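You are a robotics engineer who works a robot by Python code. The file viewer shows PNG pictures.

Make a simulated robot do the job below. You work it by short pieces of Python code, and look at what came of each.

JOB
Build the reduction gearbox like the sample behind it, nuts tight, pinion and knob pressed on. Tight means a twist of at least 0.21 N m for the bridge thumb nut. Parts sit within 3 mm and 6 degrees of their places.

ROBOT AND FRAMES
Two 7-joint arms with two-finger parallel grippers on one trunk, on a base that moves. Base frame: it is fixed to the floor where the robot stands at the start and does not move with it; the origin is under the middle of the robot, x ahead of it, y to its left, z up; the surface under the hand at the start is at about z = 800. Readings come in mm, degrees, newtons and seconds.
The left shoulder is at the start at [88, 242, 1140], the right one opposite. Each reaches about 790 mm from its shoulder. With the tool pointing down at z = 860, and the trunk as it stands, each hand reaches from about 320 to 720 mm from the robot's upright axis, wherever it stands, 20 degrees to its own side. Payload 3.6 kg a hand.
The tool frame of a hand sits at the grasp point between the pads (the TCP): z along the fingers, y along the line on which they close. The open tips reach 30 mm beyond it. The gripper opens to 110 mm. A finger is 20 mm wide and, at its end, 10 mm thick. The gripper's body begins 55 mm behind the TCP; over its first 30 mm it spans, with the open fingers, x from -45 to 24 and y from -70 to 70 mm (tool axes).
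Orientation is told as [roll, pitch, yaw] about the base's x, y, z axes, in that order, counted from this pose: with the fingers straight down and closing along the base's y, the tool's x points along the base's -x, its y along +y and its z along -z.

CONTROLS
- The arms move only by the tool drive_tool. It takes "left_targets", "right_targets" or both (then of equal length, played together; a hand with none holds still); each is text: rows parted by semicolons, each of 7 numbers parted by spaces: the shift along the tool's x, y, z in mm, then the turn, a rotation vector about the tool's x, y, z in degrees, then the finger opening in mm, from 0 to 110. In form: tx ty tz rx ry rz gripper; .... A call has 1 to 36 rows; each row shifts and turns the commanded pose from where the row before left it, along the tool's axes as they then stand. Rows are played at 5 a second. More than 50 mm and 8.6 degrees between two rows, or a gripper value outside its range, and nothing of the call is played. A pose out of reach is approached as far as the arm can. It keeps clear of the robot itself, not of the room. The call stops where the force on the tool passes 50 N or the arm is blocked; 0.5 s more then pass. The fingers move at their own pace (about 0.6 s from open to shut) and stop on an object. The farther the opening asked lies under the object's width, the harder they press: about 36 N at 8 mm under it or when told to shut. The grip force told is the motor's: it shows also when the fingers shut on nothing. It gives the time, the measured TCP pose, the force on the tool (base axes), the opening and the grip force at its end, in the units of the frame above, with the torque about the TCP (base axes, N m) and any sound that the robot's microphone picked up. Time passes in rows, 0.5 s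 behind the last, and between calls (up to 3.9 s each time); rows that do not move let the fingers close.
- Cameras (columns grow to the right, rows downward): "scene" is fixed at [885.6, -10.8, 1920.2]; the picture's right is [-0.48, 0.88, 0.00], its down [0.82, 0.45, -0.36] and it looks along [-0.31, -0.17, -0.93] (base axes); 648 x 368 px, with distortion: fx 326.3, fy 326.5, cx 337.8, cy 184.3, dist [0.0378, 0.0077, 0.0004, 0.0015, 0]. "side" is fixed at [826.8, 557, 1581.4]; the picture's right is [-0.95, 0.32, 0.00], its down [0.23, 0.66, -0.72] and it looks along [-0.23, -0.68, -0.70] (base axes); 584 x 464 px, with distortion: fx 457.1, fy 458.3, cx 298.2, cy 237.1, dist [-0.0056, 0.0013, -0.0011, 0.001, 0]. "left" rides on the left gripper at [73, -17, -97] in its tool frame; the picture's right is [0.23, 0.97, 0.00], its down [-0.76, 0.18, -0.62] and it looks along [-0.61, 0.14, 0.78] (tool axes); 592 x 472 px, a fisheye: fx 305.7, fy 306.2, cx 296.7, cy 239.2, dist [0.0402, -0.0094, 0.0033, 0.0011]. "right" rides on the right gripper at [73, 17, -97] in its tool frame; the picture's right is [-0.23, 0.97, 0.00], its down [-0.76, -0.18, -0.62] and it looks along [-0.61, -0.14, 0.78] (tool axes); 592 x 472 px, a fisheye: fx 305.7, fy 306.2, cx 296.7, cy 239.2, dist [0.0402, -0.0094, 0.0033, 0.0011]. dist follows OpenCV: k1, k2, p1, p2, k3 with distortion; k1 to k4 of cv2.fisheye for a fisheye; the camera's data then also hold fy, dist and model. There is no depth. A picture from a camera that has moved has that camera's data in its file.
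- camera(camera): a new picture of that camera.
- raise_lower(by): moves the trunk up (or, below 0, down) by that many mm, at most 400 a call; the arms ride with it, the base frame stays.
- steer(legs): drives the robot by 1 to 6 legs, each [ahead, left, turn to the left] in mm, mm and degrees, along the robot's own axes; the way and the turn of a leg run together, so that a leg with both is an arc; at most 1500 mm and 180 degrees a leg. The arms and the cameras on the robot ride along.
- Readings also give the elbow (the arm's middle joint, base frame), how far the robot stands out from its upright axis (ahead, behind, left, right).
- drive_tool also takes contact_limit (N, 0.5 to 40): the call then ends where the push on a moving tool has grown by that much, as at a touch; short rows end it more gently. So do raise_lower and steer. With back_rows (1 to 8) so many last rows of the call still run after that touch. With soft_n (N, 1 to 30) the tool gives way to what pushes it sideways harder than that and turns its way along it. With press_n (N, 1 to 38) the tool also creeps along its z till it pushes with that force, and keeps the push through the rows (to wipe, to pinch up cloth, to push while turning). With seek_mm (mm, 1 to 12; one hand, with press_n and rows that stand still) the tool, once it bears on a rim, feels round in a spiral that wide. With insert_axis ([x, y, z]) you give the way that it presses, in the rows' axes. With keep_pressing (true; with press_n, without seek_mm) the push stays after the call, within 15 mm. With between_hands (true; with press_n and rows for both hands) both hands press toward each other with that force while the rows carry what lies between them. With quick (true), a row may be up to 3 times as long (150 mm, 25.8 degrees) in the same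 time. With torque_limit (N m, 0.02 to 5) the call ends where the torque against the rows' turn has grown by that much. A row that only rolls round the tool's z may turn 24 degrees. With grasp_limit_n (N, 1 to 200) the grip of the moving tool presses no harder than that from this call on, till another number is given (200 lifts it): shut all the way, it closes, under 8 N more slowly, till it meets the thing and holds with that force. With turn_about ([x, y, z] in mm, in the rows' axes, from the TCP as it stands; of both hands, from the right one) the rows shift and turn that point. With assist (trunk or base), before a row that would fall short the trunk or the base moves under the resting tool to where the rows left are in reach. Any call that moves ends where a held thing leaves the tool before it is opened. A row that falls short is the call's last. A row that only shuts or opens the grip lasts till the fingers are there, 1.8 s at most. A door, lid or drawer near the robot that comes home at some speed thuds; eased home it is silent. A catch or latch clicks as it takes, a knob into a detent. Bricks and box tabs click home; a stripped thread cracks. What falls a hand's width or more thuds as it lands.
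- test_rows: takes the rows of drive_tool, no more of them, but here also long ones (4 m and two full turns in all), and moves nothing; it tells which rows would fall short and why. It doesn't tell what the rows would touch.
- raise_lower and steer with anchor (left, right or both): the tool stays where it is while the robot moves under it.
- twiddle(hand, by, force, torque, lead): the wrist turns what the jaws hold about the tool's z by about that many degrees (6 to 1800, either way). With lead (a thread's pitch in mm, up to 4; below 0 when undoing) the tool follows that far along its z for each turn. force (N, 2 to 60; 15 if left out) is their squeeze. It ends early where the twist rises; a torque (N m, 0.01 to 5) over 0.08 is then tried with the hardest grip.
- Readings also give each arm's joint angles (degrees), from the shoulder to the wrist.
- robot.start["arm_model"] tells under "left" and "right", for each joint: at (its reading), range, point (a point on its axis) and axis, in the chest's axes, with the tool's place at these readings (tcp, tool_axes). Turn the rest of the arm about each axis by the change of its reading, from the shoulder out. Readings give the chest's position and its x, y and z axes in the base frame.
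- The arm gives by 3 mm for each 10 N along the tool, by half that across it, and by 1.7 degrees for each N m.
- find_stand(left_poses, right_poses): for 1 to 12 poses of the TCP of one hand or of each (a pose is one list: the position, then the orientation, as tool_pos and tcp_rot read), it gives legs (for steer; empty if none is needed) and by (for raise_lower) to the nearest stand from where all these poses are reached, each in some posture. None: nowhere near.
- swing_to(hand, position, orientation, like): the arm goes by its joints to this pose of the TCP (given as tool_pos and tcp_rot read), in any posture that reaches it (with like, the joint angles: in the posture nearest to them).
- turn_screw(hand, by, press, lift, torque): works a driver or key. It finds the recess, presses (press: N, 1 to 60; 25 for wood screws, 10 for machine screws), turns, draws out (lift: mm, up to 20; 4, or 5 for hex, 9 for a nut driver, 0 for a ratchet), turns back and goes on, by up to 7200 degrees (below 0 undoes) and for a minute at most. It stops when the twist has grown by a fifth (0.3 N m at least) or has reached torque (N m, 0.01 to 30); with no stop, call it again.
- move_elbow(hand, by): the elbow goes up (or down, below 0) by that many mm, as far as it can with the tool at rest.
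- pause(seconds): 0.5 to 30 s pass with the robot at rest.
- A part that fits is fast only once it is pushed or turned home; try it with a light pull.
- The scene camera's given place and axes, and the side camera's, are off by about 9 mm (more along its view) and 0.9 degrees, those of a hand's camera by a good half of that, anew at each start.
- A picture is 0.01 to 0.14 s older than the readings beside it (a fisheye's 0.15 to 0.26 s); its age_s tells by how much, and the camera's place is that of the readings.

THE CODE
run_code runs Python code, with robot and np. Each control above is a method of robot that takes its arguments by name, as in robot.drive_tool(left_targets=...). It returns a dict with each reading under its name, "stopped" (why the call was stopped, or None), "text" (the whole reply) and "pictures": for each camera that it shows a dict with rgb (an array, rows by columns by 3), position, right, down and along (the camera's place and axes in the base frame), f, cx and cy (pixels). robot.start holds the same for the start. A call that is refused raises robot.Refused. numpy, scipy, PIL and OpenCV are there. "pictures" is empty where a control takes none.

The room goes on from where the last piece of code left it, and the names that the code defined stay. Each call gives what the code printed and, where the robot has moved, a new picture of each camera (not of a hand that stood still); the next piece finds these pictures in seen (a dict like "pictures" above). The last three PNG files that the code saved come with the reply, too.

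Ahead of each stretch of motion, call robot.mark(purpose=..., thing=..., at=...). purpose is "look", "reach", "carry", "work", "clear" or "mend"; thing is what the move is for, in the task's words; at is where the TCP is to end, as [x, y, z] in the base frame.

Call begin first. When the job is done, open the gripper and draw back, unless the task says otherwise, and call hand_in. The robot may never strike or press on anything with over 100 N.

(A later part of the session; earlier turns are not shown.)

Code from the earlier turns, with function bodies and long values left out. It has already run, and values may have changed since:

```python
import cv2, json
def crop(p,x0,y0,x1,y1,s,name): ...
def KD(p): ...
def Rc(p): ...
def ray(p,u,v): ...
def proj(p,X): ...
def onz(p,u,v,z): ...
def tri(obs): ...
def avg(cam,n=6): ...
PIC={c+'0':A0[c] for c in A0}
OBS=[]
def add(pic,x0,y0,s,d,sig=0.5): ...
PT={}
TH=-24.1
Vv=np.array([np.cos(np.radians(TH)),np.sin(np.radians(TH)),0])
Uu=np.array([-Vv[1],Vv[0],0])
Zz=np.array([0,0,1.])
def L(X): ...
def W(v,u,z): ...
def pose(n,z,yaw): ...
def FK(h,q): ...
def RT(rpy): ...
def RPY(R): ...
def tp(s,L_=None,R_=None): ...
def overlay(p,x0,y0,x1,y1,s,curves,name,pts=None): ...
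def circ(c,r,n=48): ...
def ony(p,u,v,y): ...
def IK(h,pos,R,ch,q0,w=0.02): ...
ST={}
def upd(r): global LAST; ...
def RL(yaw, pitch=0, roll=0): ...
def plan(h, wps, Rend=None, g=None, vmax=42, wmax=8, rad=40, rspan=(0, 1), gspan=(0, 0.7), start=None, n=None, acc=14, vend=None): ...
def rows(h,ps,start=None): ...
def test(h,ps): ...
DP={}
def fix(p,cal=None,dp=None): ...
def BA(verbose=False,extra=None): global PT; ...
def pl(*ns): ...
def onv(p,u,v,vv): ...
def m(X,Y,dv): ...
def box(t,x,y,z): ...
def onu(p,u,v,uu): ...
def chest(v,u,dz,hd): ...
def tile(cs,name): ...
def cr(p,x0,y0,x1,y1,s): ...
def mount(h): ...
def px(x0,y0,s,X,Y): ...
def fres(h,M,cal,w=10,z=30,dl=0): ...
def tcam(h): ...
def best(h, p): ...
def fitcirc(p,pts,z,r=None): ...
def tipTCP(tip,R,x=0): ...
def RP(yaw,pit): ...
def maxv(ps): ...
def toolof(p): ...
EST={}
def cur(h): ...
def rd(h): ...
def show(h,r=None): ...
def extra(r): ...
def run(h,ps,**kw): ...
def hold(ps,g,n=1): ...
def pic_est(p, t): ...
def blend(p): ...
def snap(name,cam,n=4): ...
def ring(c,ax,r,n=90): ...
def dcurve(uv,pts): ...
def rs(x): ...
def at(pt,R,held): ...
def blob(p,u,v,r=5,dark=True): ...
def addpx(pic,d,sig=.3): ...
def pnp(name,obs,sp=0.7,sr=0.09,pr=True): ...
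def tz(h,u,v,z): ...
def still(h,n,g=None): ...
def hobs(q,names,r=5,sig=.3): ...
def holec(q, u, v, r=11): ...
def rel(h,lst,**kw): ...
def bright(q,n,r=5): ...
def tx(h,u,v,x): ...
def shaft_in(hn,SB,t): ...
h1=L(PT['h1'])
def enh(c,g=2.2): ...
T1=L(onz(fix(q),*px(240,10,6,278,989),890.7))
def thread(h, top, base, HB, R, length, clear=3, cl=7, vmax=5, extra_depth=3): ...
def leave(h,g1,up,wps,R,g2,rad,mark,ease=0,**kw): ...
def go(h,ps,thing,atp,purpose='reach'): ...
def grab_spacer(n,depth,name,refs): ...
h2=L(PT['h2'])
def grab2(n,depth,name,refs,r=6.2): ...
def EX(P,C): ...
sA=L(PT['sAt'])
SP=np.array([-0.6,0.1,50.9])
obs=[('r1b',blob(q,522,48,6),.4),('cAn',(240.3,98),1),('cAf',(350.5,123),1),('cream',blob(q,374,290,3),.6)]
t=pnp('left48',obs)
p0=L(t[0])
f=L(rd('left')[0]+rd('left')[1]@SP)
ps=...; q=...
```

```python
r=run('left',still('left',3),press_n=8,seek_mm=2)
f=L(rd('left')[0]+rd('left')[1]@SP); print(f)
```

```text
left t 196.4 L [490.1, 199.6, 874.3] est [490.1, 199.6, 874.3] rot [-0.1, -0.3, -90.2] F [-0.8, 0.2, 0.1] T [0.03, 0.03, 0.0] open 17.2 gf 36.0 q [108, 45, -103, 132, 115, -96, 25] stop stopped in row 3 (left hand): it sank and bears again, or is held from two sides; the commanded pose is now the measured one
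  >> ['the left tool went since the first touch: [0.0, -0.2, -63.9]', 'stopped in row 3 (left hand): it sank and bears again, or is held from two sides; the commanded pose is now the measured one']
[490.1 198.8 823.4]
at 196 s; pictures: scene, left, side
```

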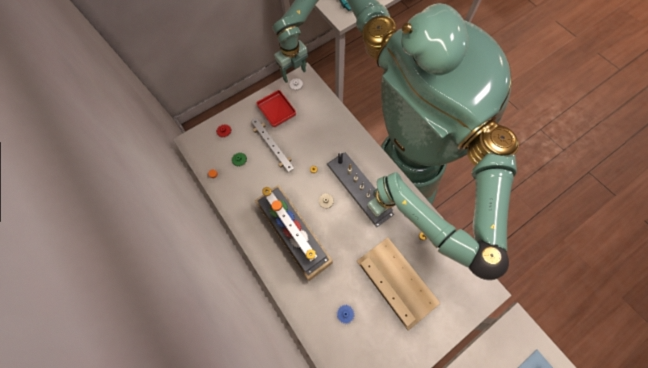

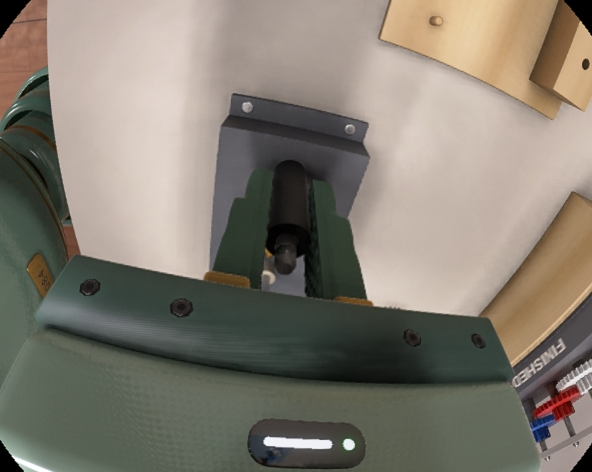

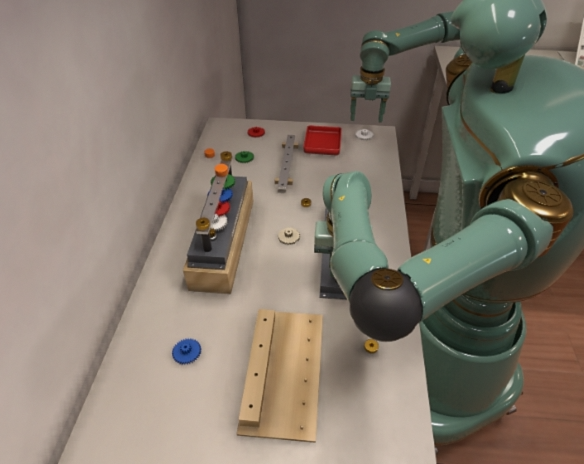

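```python
b=L(PT['blue'])
ps=leave('left',28,80,[(620,300,950),(740,b[1]-10,910)],RL(-90),32,[18,60],['black post'],ease=0)
go('left',ps,'blue gear',(b[0],b[1],838))
q=snap('left49','left',6)
from scipy.ndimage import map_coordinates as mc
def ortho(p,c,z,half=32,res=0.1):
    # top view in bench axes: right = +v, up = +u
    a=np.arange(-half,half,res); V,U=np.meshgrid(a,-a)
    X=(c[0]+V).reshape(-1,1)*Vv+(c[1]+U).reshape(-1,1)*Uu+z*Zz
    uv=proj(p,X).astype(np.float32)
    return cv2.remap(p['rgb'],uv[:,0].reshape(V.shape),uv[:,1].reshape(V.shape),cv2.INTER_CUBIC)
def teeth(p,c,z,r,ch=None,Ns=range(8,50),mask=None):
    a=np.linspace(0,2*np.pi,720,endpoint=False); g=p['rgb'].astype(float); g=g.mean(2) if ch is None else g@np.array(ch,float)
    s=0
    for rr in r:
        uv=proj(p,np.outer(c[0]+rr*np.cos(a),Vv)+np.outer(c[1]+rr*np.sin(a),Uu)+z*Zz); s=s+mc(g,[uv[:,1],uv[:,0]],order=1)
    w=np.ones_like(a) if mask is None else mask(np.degrees(a)).astype(float)
    from scipy.ndimage import uniform_filter1d as uf
    s=(s-uf(s,61,mode='wrap'))*w
    F={N:(s*np.exp(1j*N*a)).sum() for N in Ns}; N=max(F,key=lambda k:abs(F[k]))
    return N,round(float(np.degrees(np.angle(F[N]))/N%(360/N)),2),round(abs(F[N])/w.sum()/len(r),1)
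q=snap('right13','right',6); p=fix(q); OBS[:]=[o for o in OBS if o[0]!='right13']
uv=holec(q,306,167,10); print(uv)
wz=817.0
wc=L(onz(p,*uv,wz)); print(wc,L(PT['white']),L(toolof(p)[0]))
print('wheel',teeth(p,wc,wz-12,[26.5,27,27.5]),'hub',teeth(p,wc,wz,[8.3,8.8]))
p31=fix(PIC['left27']); pc=L(onz(p31,*px(0,0,1,306,106.5),844.5)); print(pc,'pinion',teeth(p31,pc,844.5,[8.3,8.8],ch=[1,.5,-1.5]))
tile([ortho(p,wc,wz-12),ortho(p31,pc,844.5,16,.05)],'a.png')
```

```text
left t 199.7 L [742.3, 375.2, 910.2] est [740.0, 376.2, 910.0] rot [0.0, -0.2, -90.3] F [0.3, 0.1, -0.8] T [0.03, -0.01, -0.01] open 32.1 gf 0.1 q [104, 40, -92, 62, 126, -108, -33] stop None
(306.6946716308594, 166.84552001953125)
[ 421.4 -427.7  817. ] [ 421.5 -427.5  814.5] [ 421.3 -428.3  885.4]
wheel (36, 3.2, np.float64(28.1)) hub (12, 3.33, np.float64(22.2))
[491.5 164.6 844.5] pinion (12, 9.99, np.float64(20.5))
at 200 s; pictures: scene, left, side, a.png
```

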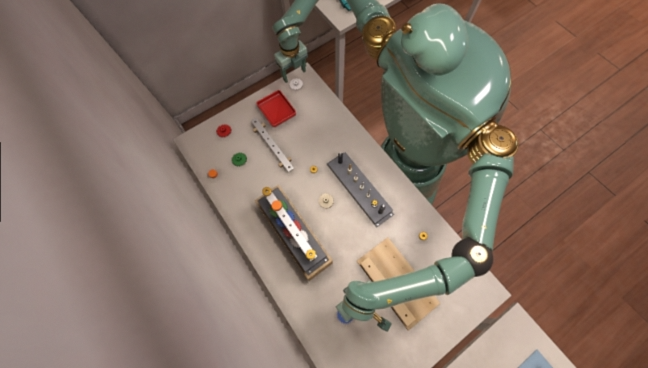

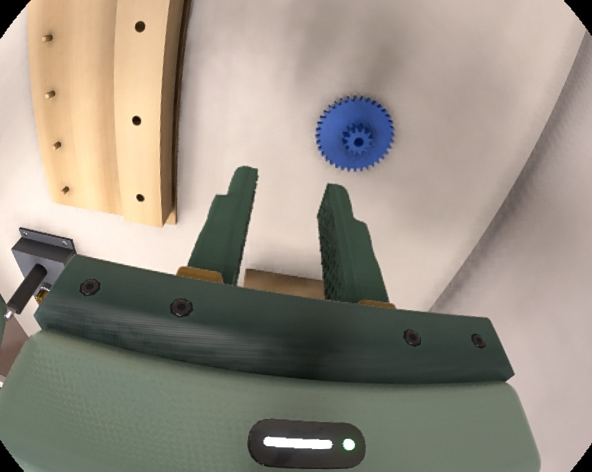

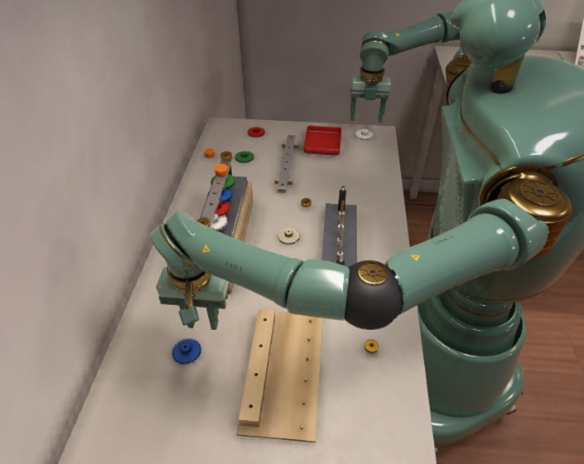

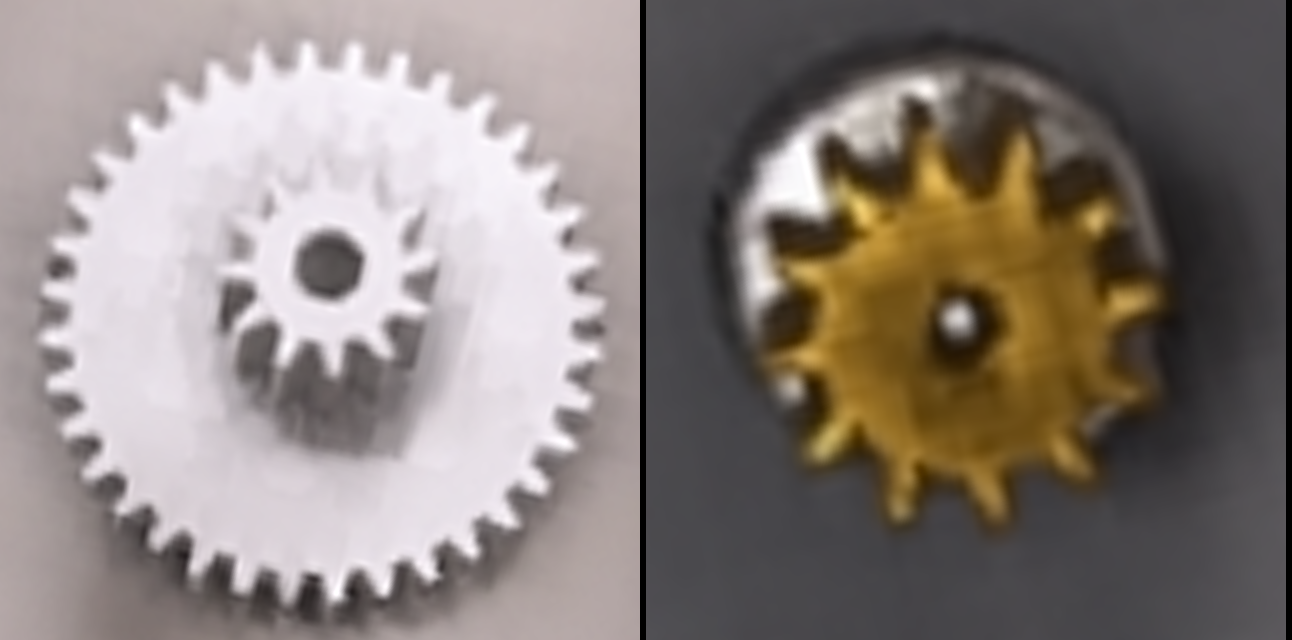

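```python
add('left49',0,0,1,dict(blue=holec(PIC['left49'],358.5,142,8)),sig=.3)
EST['right']=toolof(fix(PIC['right13']))
robot.mark(purpose='reach',thing='white gear',at=W(wc[0],wc[1],838).tolist())
ps=plan('right',[(wc[0],wc[1],858),(wc[0],wc[1],838)],RL(78.3),g=30,vmax=10,acc=5,rad=6,rspan=(0,.5),gspan=(0,.35))
run('right',ps+hold(ps,0))
q=snap('right14','right',6); crop(q,230,120,390,280,6,'a.png')
```

```text
right t 202.0 L [422.0, -427.3, 837.5] est [421.4, -427.7, 838.0] rot [-0.1, -0.1, 78.3] F [-0.7, 0.7, 1.8] T [-0.02, 0.02, 0.01] open 15.6 gf 36.2 q [84, 105, -90, 128, -123, 86, 101] stop None
at 202 s; pictures: scene, right, side, a.png
```

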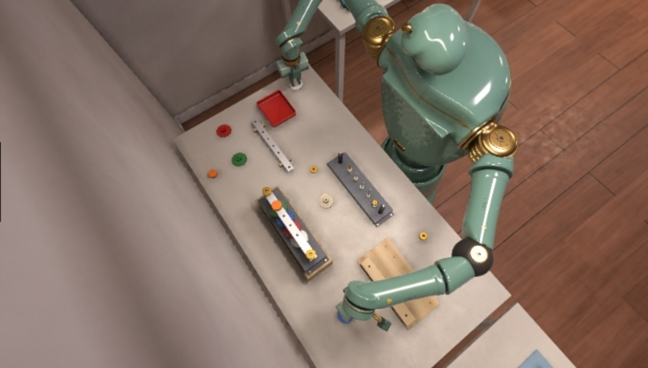

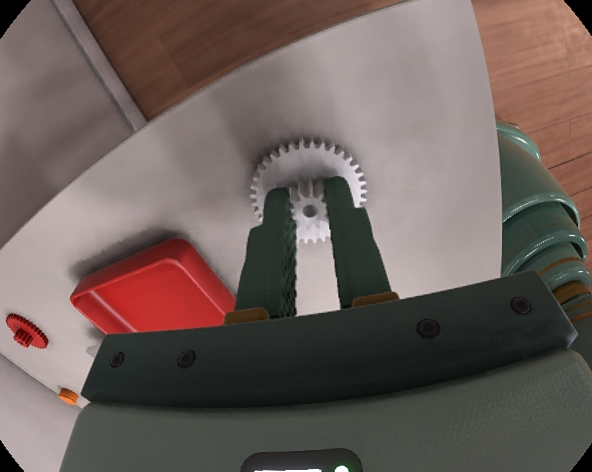

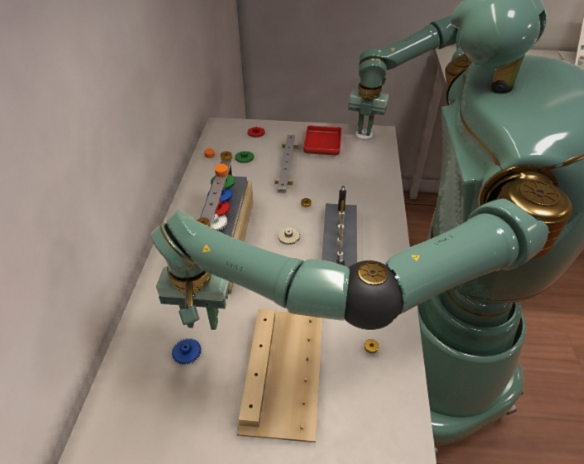

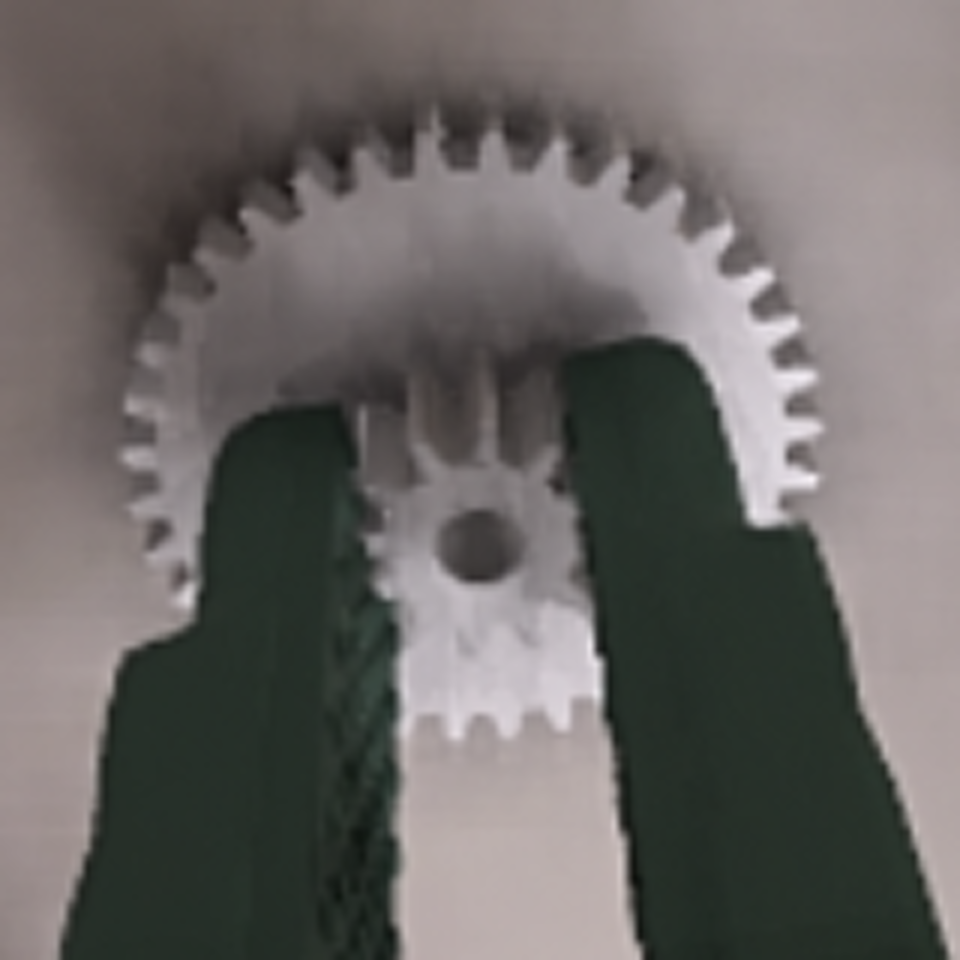

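```python
tips=[px(230,120,6,*a) for a in [(430,128),(495,130),(560,140),(625,160),(770,272),(800,318),(813,375),(821,426),(817,482),(120,457),(127,403),(138,350),(457,742),(509,738),(560,730)]]
tips12=[px(230,90,6,*a) for a in [(427,150),(477,147),(527,157),(712,305),(724,350),(731,393),(178,405),(183,360),(180,446),(437,656),(480,654),(521,648)]]
for zw in [30,31,32,33,34]:
    c,r_,e=fitcirc(tcam('right'),tips,zw); c2,r2_,e2=fitcirc(tcam('right'),tips12,zw+47.4)
    print(zw,np.round(c,2).tolist(),round(r_,2),round(r2_,2),np.round(tz('right',*px(230,120,6,480,546),zw-12),2).tolist())
def teeth_tool(h,q,c,r,**kw):
    # phase of the wheel against the tool's y axis, as bench angle at yaw +-90
    R=RL(90 if h=='right' else -90); t=(np.zeros(3),R); p=pic_est(q,t); cc=L(R@c)
    return teeth(p,cc,cc[2],r,**kw)
print(teeth_tool('right',q,np.array([0.5,0,32]),[26.3,26.8,27.3],Ns=[36],mask=lambda a:(a>200)&(a<340)))
```

```text
30 [1.67, 0.25, 30.0] 27.52 27.87 [1.72, 0.46, 18.0]
31 [1.11, 0.15, 31.0] 27.74 28.04 [1.09, 0.36, 19.0]
32 [0.54, 0.06, 32.0] 27.96 28.2 [0.46, 0.26, 20.0]
33 [-0.03, -0.03, 33.0] 28.18 28.36 [-0.17, 0.16, 21.0]
34 [-0.6, -0.12, 34.0] 28.4 28.52 [-0.8, 0.06, 22.0]
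(36, 4.71, np.float64(17.8))
at 202 s; pictures: none, as the robot has not moved
```

```python
ZT=890.7
TT={'T1':onz(fix(PIC['left37']),*px(240,10,6,467,174),ZT),'T2':onz(fix(PIC['left40']),*px(240,10,6,499,163),ZT),'T3':onz(fix(PIC['left40']),*px(240,10,6,379,562),ZT),'T4':onz(fix(PIC['left43']),*px(240,10,6,437,328),898.3)}
print({k:L(v) for k,v in TT.items()},L(onz(fix(PIC['left43']),*blob(PIC['left43'],326.5,5.5,4,False),ZT)))
GB=np.array([0.2,0.05,38.5]); T1=L(TT['T1']); p0=L(cur('right')[0]); Rg=RL(87)
ps=plan('right',[p0+[0,0,70],(520,-110,975),(T1[0]+8,T1[1]-30,970),at(T1+[0,0,14],Rg,GB)],Rg,rad=[45,70,25],rspan=(.2,.8),acc=11)
print(np.round([L(a[0]) for a in ps])); test('right',ps)
go('right',ps,'white gear',(h1[0],h1[1],872),'carry')
q=snap('right15','right',8); p=fix(q)
overlay(p,200,0,400,260,5,[([v],(0,255,0)) for v in TT.values()],'a.png');
```

```text
Traceback (most recent call last):
  File "code96", line 4, in <module>
    print({k:L(v) for k,v in TT.items()},L(onz(fix(PIC['left43']),*blob(PIC['left43'],326.5,5.5,4,False),ZT)))
                                                                   ~~~~^^^^^^^^^^^^^^^^^^^^^^^^^^^^^^^^^
  File "code34", line 6, in blob
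    bg=np.median(np.r_[w[0],w[-1],w[:,0],w[:,-1]]); d=(bg-w) if dark else (w-bg)
                       ~^^^
IndexError: index 0 is out of bounds for axis 0 with size 0
at 202 s; pictures: none, as the robot has not moved
```

```python
print({k:L(v) for k,v in TT.items()})
GB=np.array([0.2,0.05,38.5]); T1=L(TT['T1']); p0=L(cur('right')[0]); Rg=RL(87)
ps=plan('right',[p0+[0,0,70],(520,-110,975),(T1[0]+8,T1[1]-30,970),at(T1+[0,0,14],Rg,GB)],Rg,rad=[45,70,25],rspan=(.2,.8),acc=11)
print(np.round([L(a[0]) for a in ps])[7:]); test('right',ps)
go('right',ps,'white gear',(h1[0],h1[1],872),'carry')
q=snap('right15','right',8); p=fix(q)
overlay(p,200,0,400,260,5,[([v],(0,255,0)) for v in TT.values()],'a.png');
```

```text
{'T1': array([488.6, 126.9, 890.7]), 'T2': array([491.4,  93.1, 890.7]), 'T3': array([489.9,  55.9, 890.7]), 'T4': array([489.4,  20.4, 898.3])}
[[ 480. -239.  948.]
 [ 492. -200.  956.]
 [ 504. -161.  964.]
 [ 512. -121.  970.]
 [ 514.  -80.  973.]
 [ 512.  -38.  973.]
 [ 507.    3.  972.]
 [ 503.   44.  971.]
 [ 498.   82.  970.]
 [ 493.  108.  959.]
 [ 490.  122.  948.]
 [ 489.  127.  943.]]
19 rows: every row is in reach
right t 206.3 L [490.2, 127.2, 942.3] est [488.6, 127.1, 943.2] rot [0.1, 0.1, 87.0] F [-0.7, 0.0, -0.1] T [0.0, -0.03, -0.05] open 15.6 gf 36.0 q [97, -4, -80, 98, -139, 127, 150] stop None
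at 206 s; pictures: scene, right, side, a.png
```

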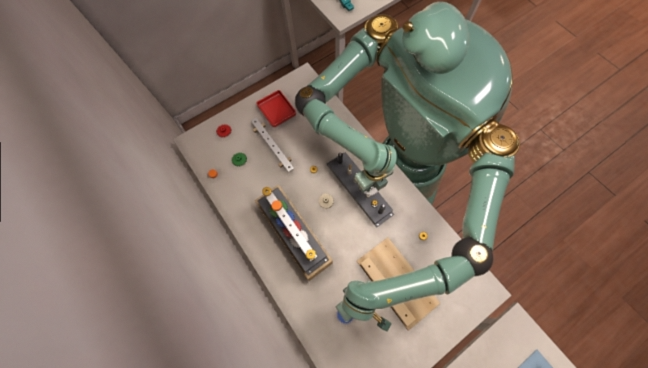

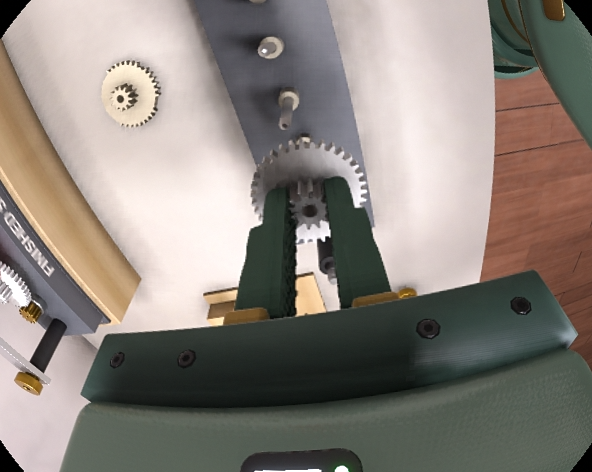

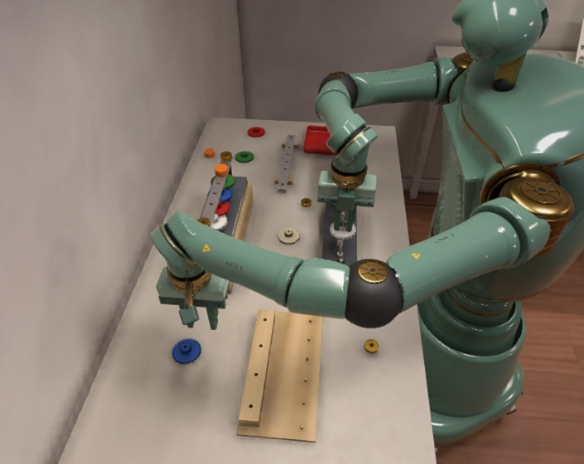

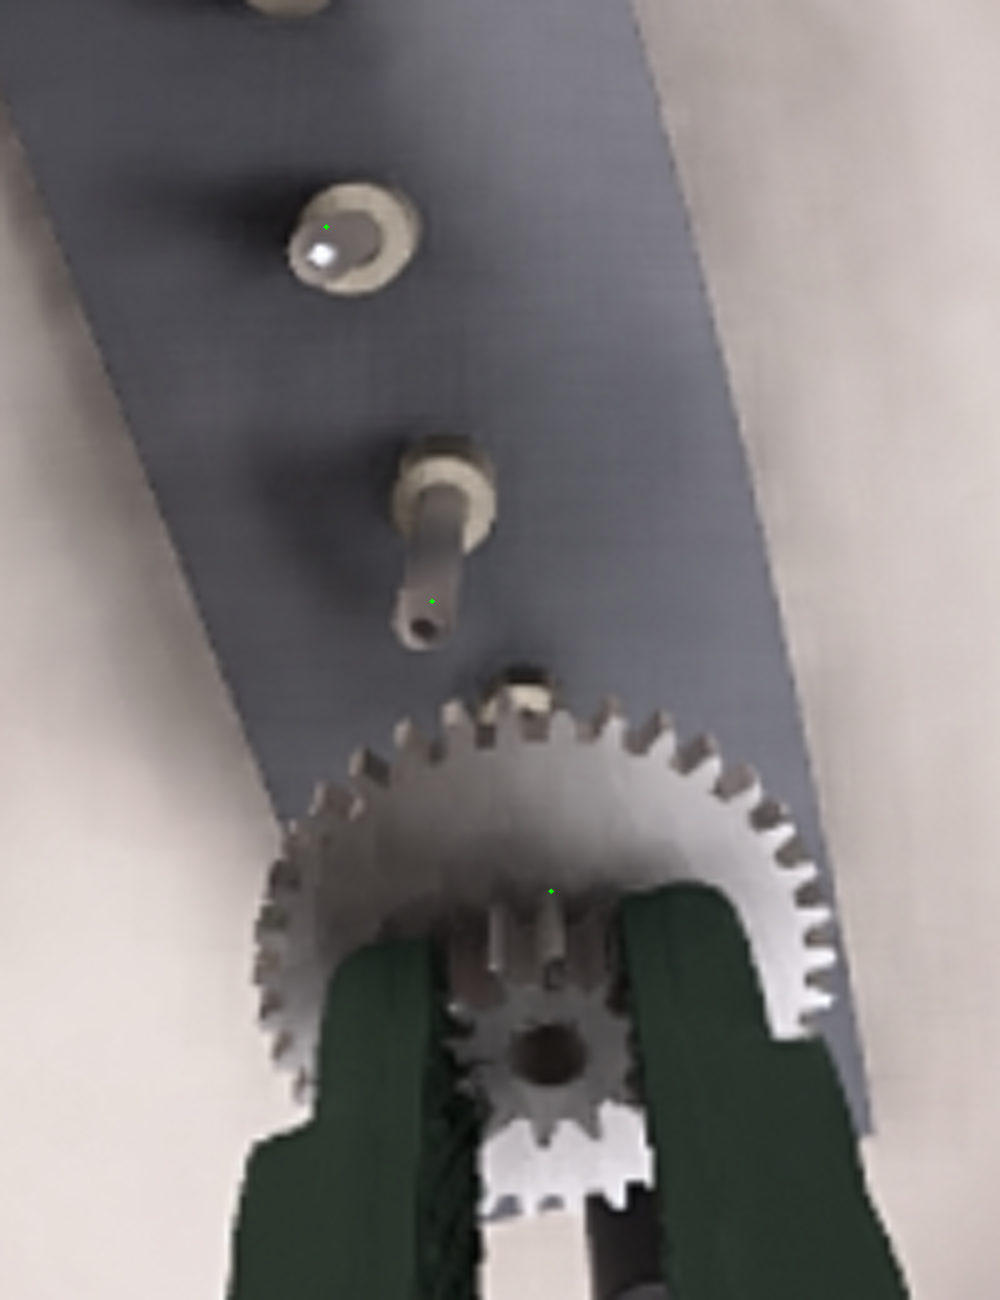

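```python
obs=[(TT['T3'],px(200,0,5,320,254),.6),(TT['T2'],px(200,0,5,424,628),.6),('cream',blob(q,119.5,98,3),.4),('cAn',px(200,0,5,873,1133),.6)]
t=pnp('right15',obs); EST['right']=t; print(L(t[0]),RPY(t[1])-[0,0,TH],proj(fix(q),PT['sAt']))
h1=L(PT['h1'])
f=thread('right',T1,h1+[0,0.3,10],GB,Rg,18,cl=6)
q=snap('right16','right',6); crop(q,200,40,400,300,5,'a.png')
```

```text
pnp [-1.19, -1.99, -0.29] [0.02, 0.05, -0.0] res [[-0.3, -0.5], [0.1, -0.7], [0.2, 0.2], [0.0, 0.4]]
[488.8 125.4 942.5] [ 0.1  0.  87. ] [[333.5 280.3]]
right t 210.2 L [491.0, 130.3, 873.1] est [491.0, 130.3, 873.1] rot [0.1, 0.1, 87.0] F [-0.3, -0.3, 0.4] T [-0.03, 0.02, 0.01] open 15.6 gf 36.1 q [90, -3, -85, 97, -144, 120, 152] stop stopped in row 17 (right hand): the force on the tool changed by as much as was asked; the commanded pose now lies on the row's line, as far along as the tool got
  >> ["stopped in row 17 (right hand): the force on the tool changed by as much as was asked; the commanded pose now lies on the row's line, as far along as the tool got"]
foot [490.8 130.1 834.6]
at 210 s; pictures: scene, right, side, a.png
```

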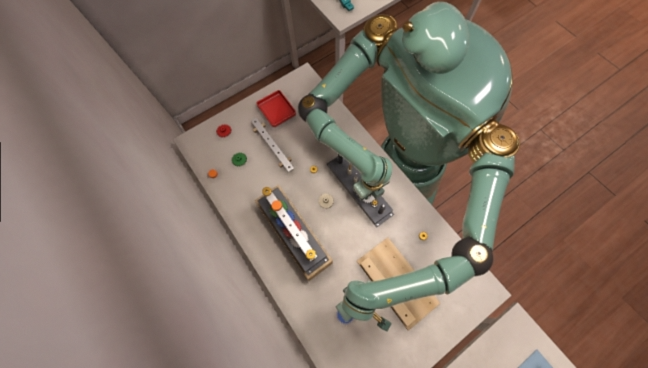

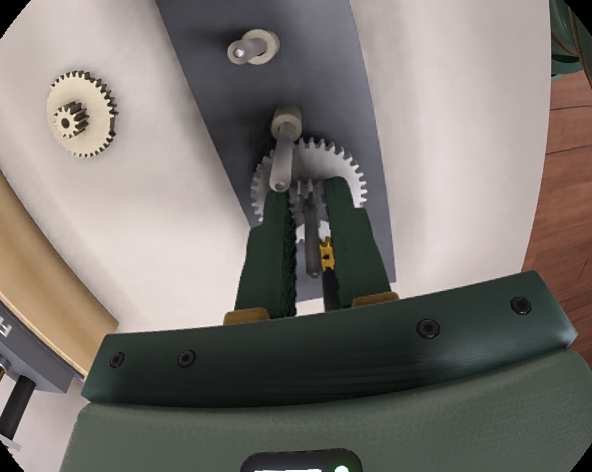

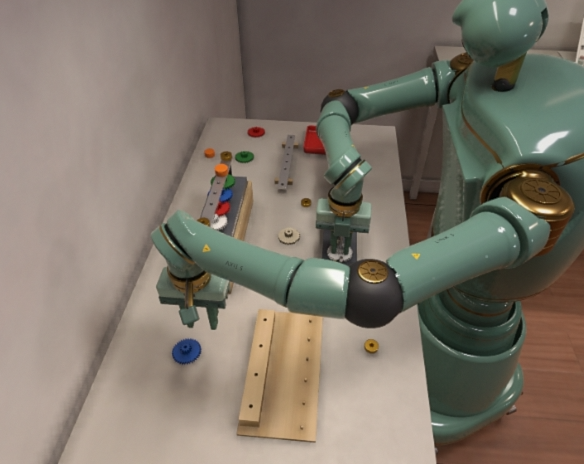

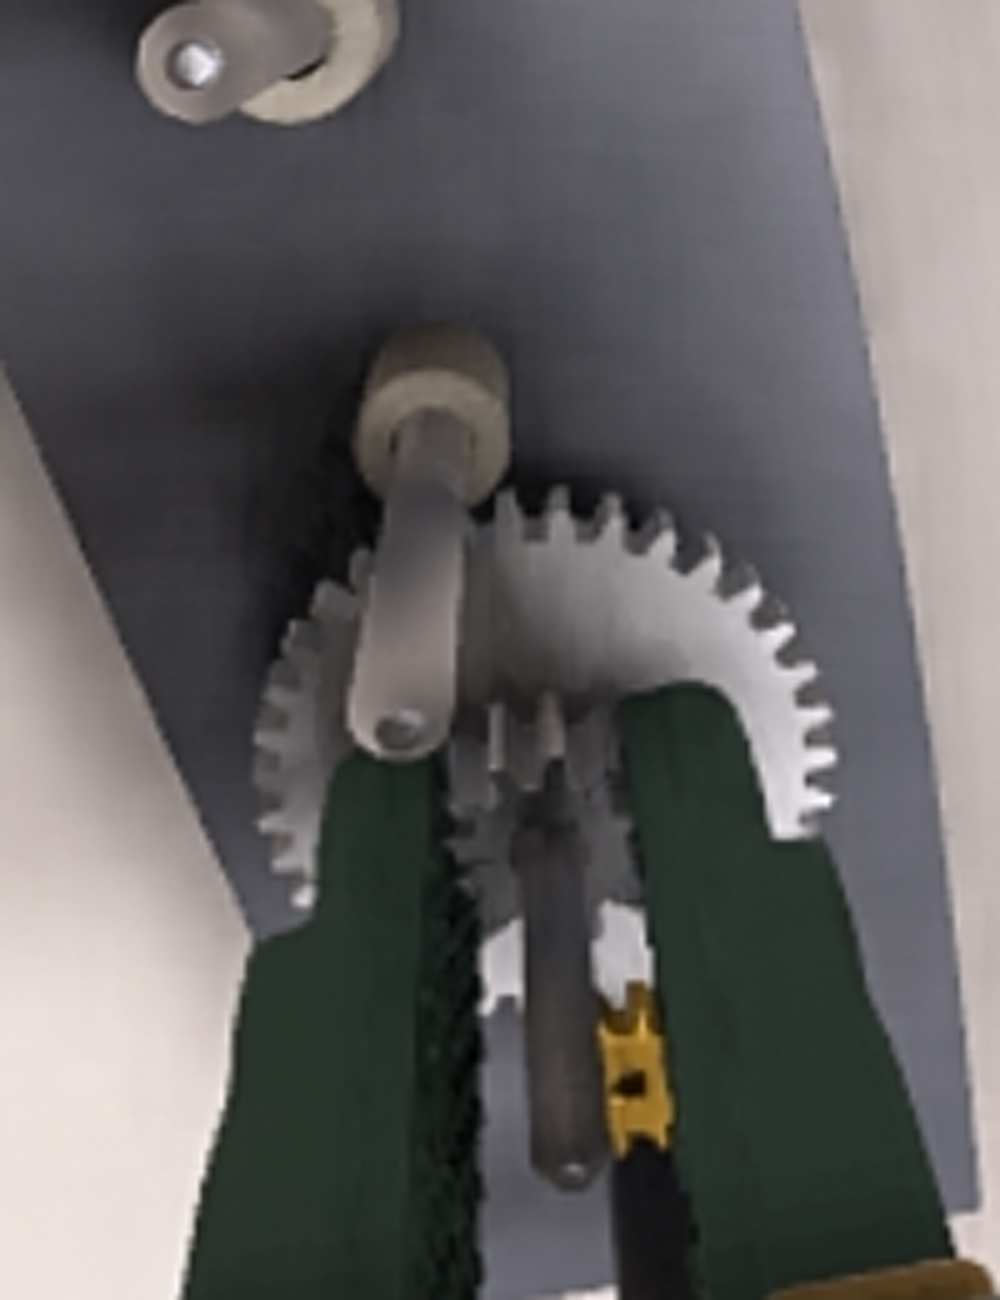

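```python
rb=L([*ST['robot x, y, heading'][:2],0]); hd=ST['robot x, y, heading'][2]; print(rb,hd,L(ST['chest position']))
add('right12',0,0,1,dict(green=blob(PIC['right12'],64.5,345,2)),sig=1.5); OBS.pop()
pl('red','green','blue','knob')
for dz in [-38,-70,-100,-120]:
    ch=chest(rb[0],rb[1],dz,hd); o=[]
    for h,pos,yw,seed in [('right',(764,-412,838),80,[95,40,-88,50,-122,96,65]),('right',(764,-412,890),80,[95,40,-88,50,-122,96,65]),('right',(779,-273,838),80,[95,40,-88,50,-122,96,65]),('left',(783,386,838),-90,[95,37,-80,56,111,-101,-40]),('left',(490,56,960),-90,[115,24,-96,122,130,-100,38]),('right',(490,92,960),87,[97,-4,-80,98,-139,127,150]),('right',(490,20,970),87,[97,-4,-80,98,-139,127,150])]:
        q_,e,el=IK(h,W(*pos),RL(yw),ch,seed); o.append((np.round(q_[3:]).astype(int).tolist(),round(e,1)))
    print(dz,o)
```

```text
[104.   33.5   0. ] -23.9 [ 187.9   35.2 1107.9]
red [764.7, -412.1, 813.8]; green [778.7, -273.5, 814.9]; blue [783.0, 386.2, 815.0]; knob [884.7, -276.1, 813.3]; 
-38 [([29, -121, 100, 64], np.float64(0.0)), ([33, -123, 106, 63], np.float64(0.0)), ([44, -125, 101, 85], np.float64(0.0)), ([34, 112, -104, -51], np.float64(0.0)), ([118, 133, -101, 39], np.float64(0.0)), ([105, -137, 129, 149], np.float64(0.0)), ([116, -135, 131, 147], np.float64(0.0))]
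-70 [([42, -123, 104, 69], np.float64(0.0)), ([43, -124, 110, 66], np.float64(0.0)), ([53, -126, 105, 88], np.float64(0.0)), ([46, 116, -109, -42], np.float64(0.0)), ([118, 140, -102, 41], np.float64(0.0)), ([105, -135, 133, 149], np.float64(0.0)), ([117, -132, 135, 147], np.float64(0.0))]
-100 [([50, -125, 108, 70], np.float64(0.0)), ([49, -126, 115, 67], np.float64(0.0)), ([60, -127, 109, 89], np.float64(0.0)), ([53, 120, -113, -37], np.float64(0.0)), ([119, 146, -104, 42], np.float64(0.0)), ([105, -133, 136, 149], np.float64(0.0)), ([117, -130, 139, 147], np.float64(0.0))]
-120 [([54, -126, 111, 71], np.float64(0.0)), ([52, -127, 118, 66], np.float64(0.0)), ([63, -127, 112, 89], np.float64(0.0)), ([57, 123, -116, -33], np.float64(0.0)), ([118, 150, -105, 43], np.float64(0.0)), ([105, -132, 138, 149], np.float64(0.0)), ([116, -128, 141, 147], np.float64(0.0))]
at 210 s; pictures: none, as the robot has not moved
```

```python
rg=L(PT['red'])
ps=leave('right',28,95,[(540,-60,970),(rg[0]-10,rg[1]+25,920),(rg[0],rg[1],875)],RL(85),30,[20,80,40],['white gear'],ease=0)
r=robot.test_rows(right_targets=rows('right',ps+[(W(rg[0],rg[1],838),RL(78),30)])); print(r['text'])
if 'every row' in r['text']:
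    go('right',ps,'red gear',(rg[0],rg[1],838))
    q=snap('right17','right',6); crop(q,230,90,390,250,6,'a.png')
```

```text
every row is in reach
right t 215.2 L [763.4, -413.2, 873.8] est [764.7, -412.1, 875.0] rot [-0.3, -0.1, 85.2] F [-0.7, -0.4, -0.7] T [0.02, -0.0, -0.02] open 30.6 gf 0.1 q [98, 37, -87, 33, -125, 105, 58] stop None
at 215 s; pictures: scene, right, side, a.png
```

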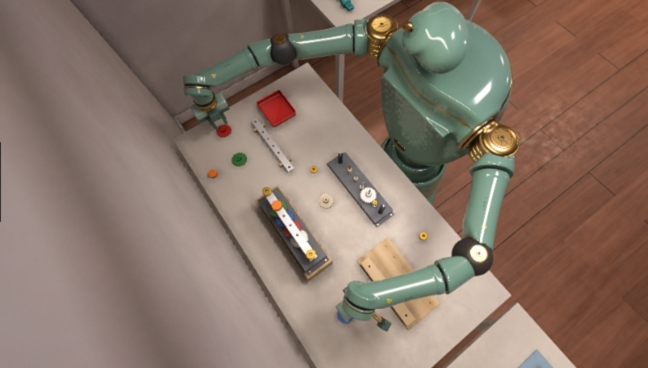

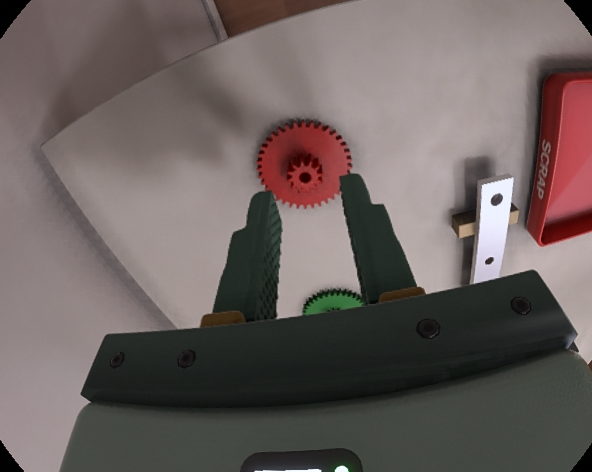

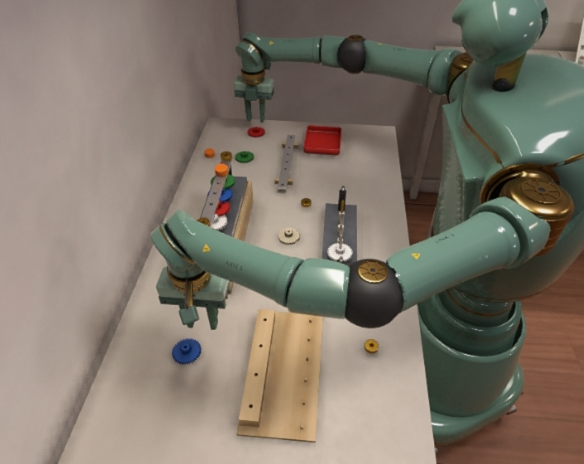

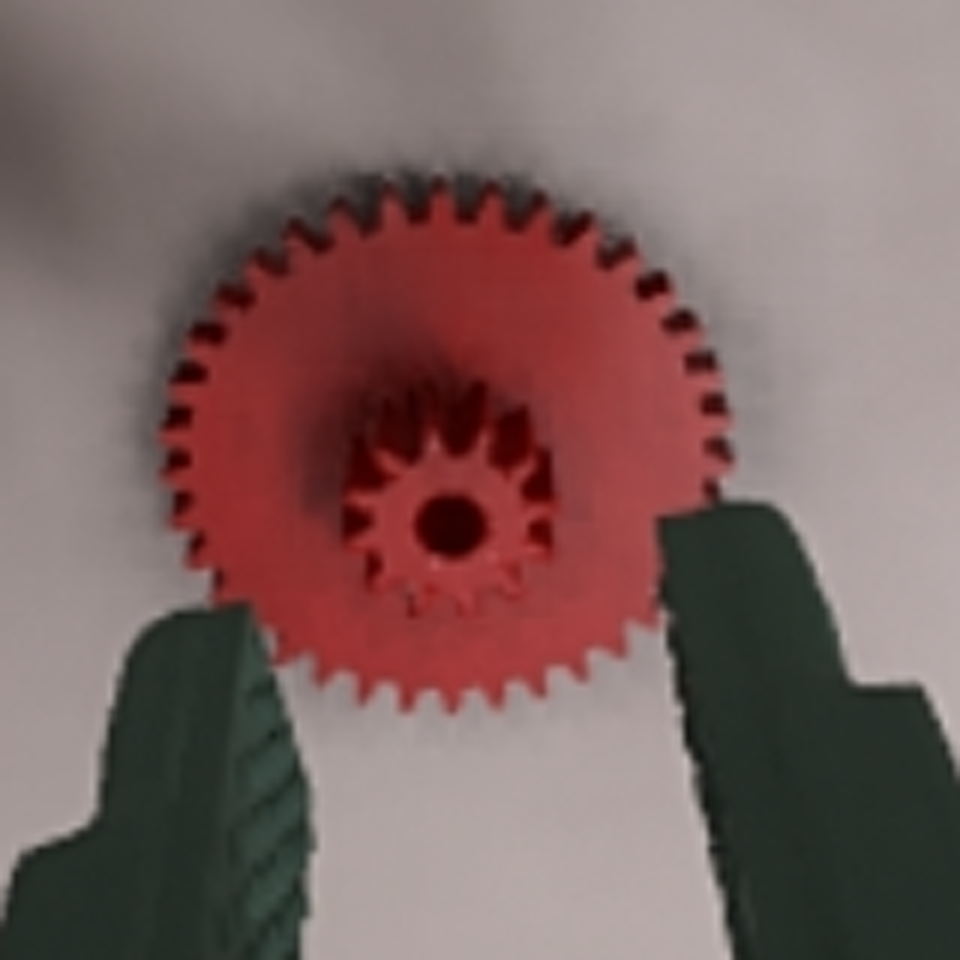

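```python
def gear_pose(q,uv,ch,wz=817.3):
    p=fix(q); c=L(onz(p,*uv,wz))
    w=teeth(p,c,wz-12,[26.3,26.8,27.3],ch=ch,Ns=range(30,44)); hb=teeth(p,c,wz,[8.3,8.8],ch=[1,1,1],Ns=[12],mask=(lambda a:(a>180)) if q['cam']=='right' else (lambda a:a<180))
    print(c,'wheel',w,'hub',hb); return c,w[1],hb[1]
add('right17',0,0,1,dict(bB=blob(q,497,200,8),b4=blob(q,489.5,261,6)),sig=.4); add('right17',230,90,6,dict(red=(452,525)),sig=.3)
BA(False,EX); pl('red','bB','b4','b1','bA')
c,pw,ph=gear_pose(q,px(230,90,6,452,525),[1,-1,0])
t=toolof(fix(q)); print(L(t[0]),np.round(DP['right17'],2))
```

```text
scene [10.43, -1.15, 11.42, -0.19, 0.36, -0.76]
side [0.6, -4.5, -7.0, -0.38, 0.38, 0.15]
left [3.58, 2.33, -0.92, 0.18, -0.05, 0.34]
right [-4.79, -0.71, 2.34, 0.55, -0.2, -0.15]
resid [('side0', 'S1', [-0.1, -1.2]), ('right0', 'sBt', [1.4, 0.8]), ('left4', 'Rt_n', [-0.2, -1.1]), ('left6', 'Sc_f', [-1.5, -1.7])]
red [765.7, -411.2, 814.2]; bB [649.9, -365.4, 817.2]; b4 [650.1, -309.6, 817.1]; b1 [649.8, -201.9, 817.2]; bA [649.9, -131.4, 817.2]; 
[ 765.4 -412.7  817.3] wheel (36, 3.97, np.float64(9.1)) hub (12, 24.41, np.float64(44.3))
[ 763.5 -413.7  874.4] [-0.9 -0.1  0.   0.   0.  -0. ]
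at 215 s; pictures: none, as the robot has not moved
```

```python
EST['right']=t; c=L(onz(fix(q),*px(230,90,6,452,525),816.5))
ps=plan('right',[(c[0],c[1],853),(c[0],c[1],837.5)],RL(99),g=30,vmax=10,acc=5,rad=6,rspan=(0,.55))
run('right',ps+hold(ps,0))
q=snap('right18','right',6); crop(q,230,120,390,280,6,'a.png')
def held_gear(h,q,ch,uv0):
    uv=holec(q,*uv0,10.5) ; print('bore px',np.round(uv,2).tolist(),[np.round(tz(h,*uv,z),2).tolist() for z in(19.5,20.5,21.5)])
    c=tz(h,*uv,20.5); c[2]=32.5
    w=teeth_tool(h,q,c,[26.3,26.8,27.3],Ns=[36],ch=ch,mask=(lambda a:(a>200)&(a<340)) if h=='right' else (lambda a:(a>20)&(a<160))); print('wheel phase at yaw 90',w)
    overlay(tcam(h)|{'rgb':enh(q['rgb'],1.3)},230 if h=='right' else 210,120,390 if h=='right' else 370,280,6,[(ring(c,[0,0,1],28.1),(255,255,0)),(ring(c-[0,0,12],[0,0,1],3),(255,255,0))],'a.png')
    return c,w[1]
cg,pw=held_gear('right',q,[1,-1,0],(310,211))
```

```text
right t 217.4 L [766.5, -410.9, 837.9] est [765.5, -412.3, 837.5] rot [0.3, -0.1, 98.6] F [0.1, 0.3, 0.2] T [0.03, 0.03, -0.01] open 15.1 gf 36.2 q [95, 32, -87, 25, -123, 100, 44] stop None
bore px [309.41, 207.41] [[2.43, 0.59, 19.5], [1.81, 0.49, 20.5], [1.2, 0.39, 21.5]]
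wheel phase at yaw 90 (36, 5.79, np.float64(8.0))
at 217 s; pictures: scene, right, side, a.png
```

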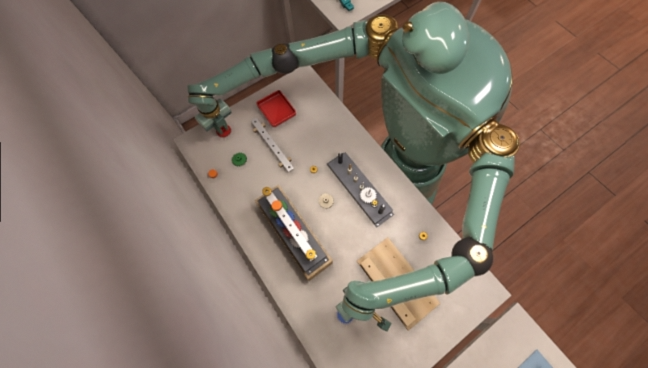

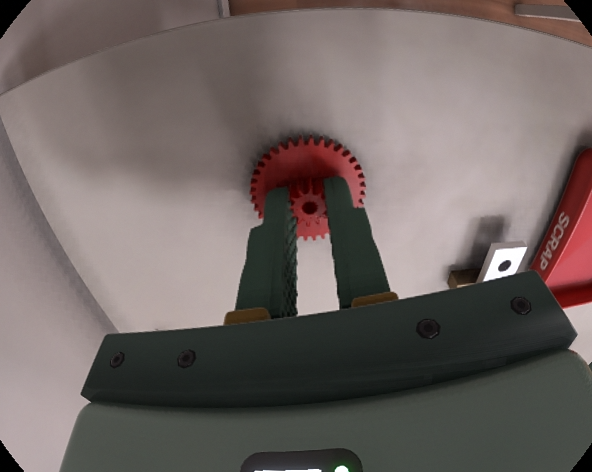

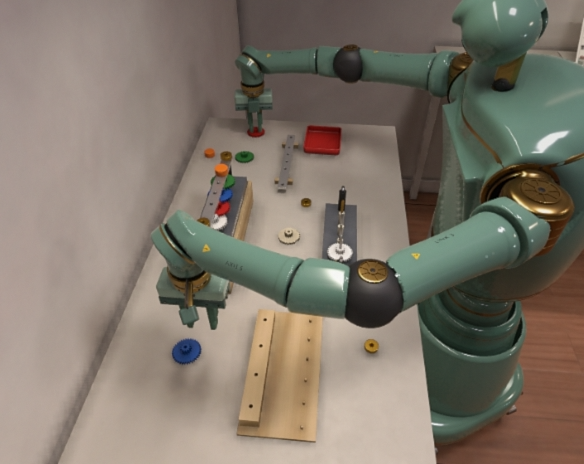

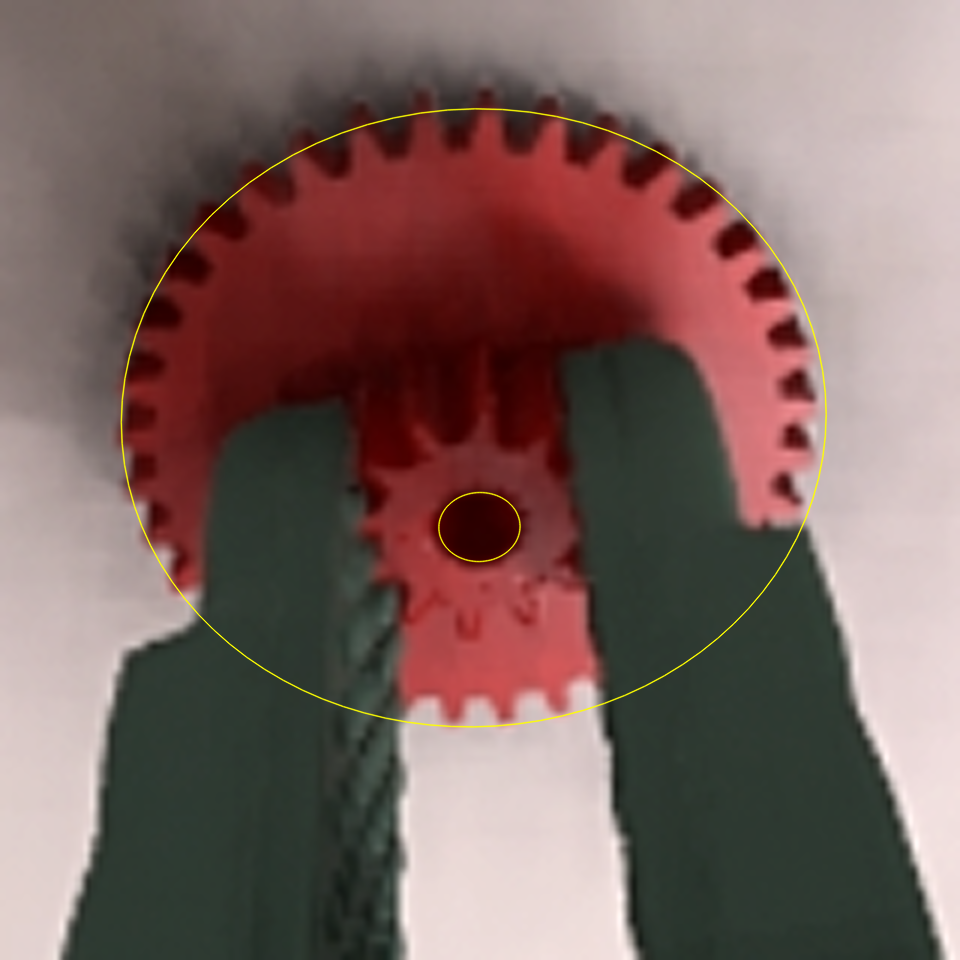

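```python
GB=np.array([0.7,0.2,40.3]); T2=L(TT['T2']); p0=L(cur('right')[0]); Rg=RL(86)
ps=plan('right',[p0+[-5,0,70],(560,-130,975),(T2[0]+10,T2[1]-30,972),at(T2+[0,0,16],Rg,GB)],Rg,rad=[45,70,25],rspan=(.2,.8),acc=11)
test('right',ps)
go('right',ps,'red gear',(h2[0],h2[1],882),'carry')
q=snap('right19','right',8); p=fix(q)
overlay(p,200,0,400,290,4,[([v],(0,255,0)) for v in TT.values()],'a.png');
```

```text
19 rows: every row is in reach
right t 221.7 L [492.5, 96.4, 947.1] est [491.6, 93.8, 947.0] rot [-0.1, -0.2, 86.1] F [-0.6, -0.1, -0.6] T [0.0, -0.01, 0.04] open 15.1 gf 35.8 q [98, 2, -79, 104, -138, 128, 150] stop None
at 222 s; pictures: scene, right, side, a.png
```

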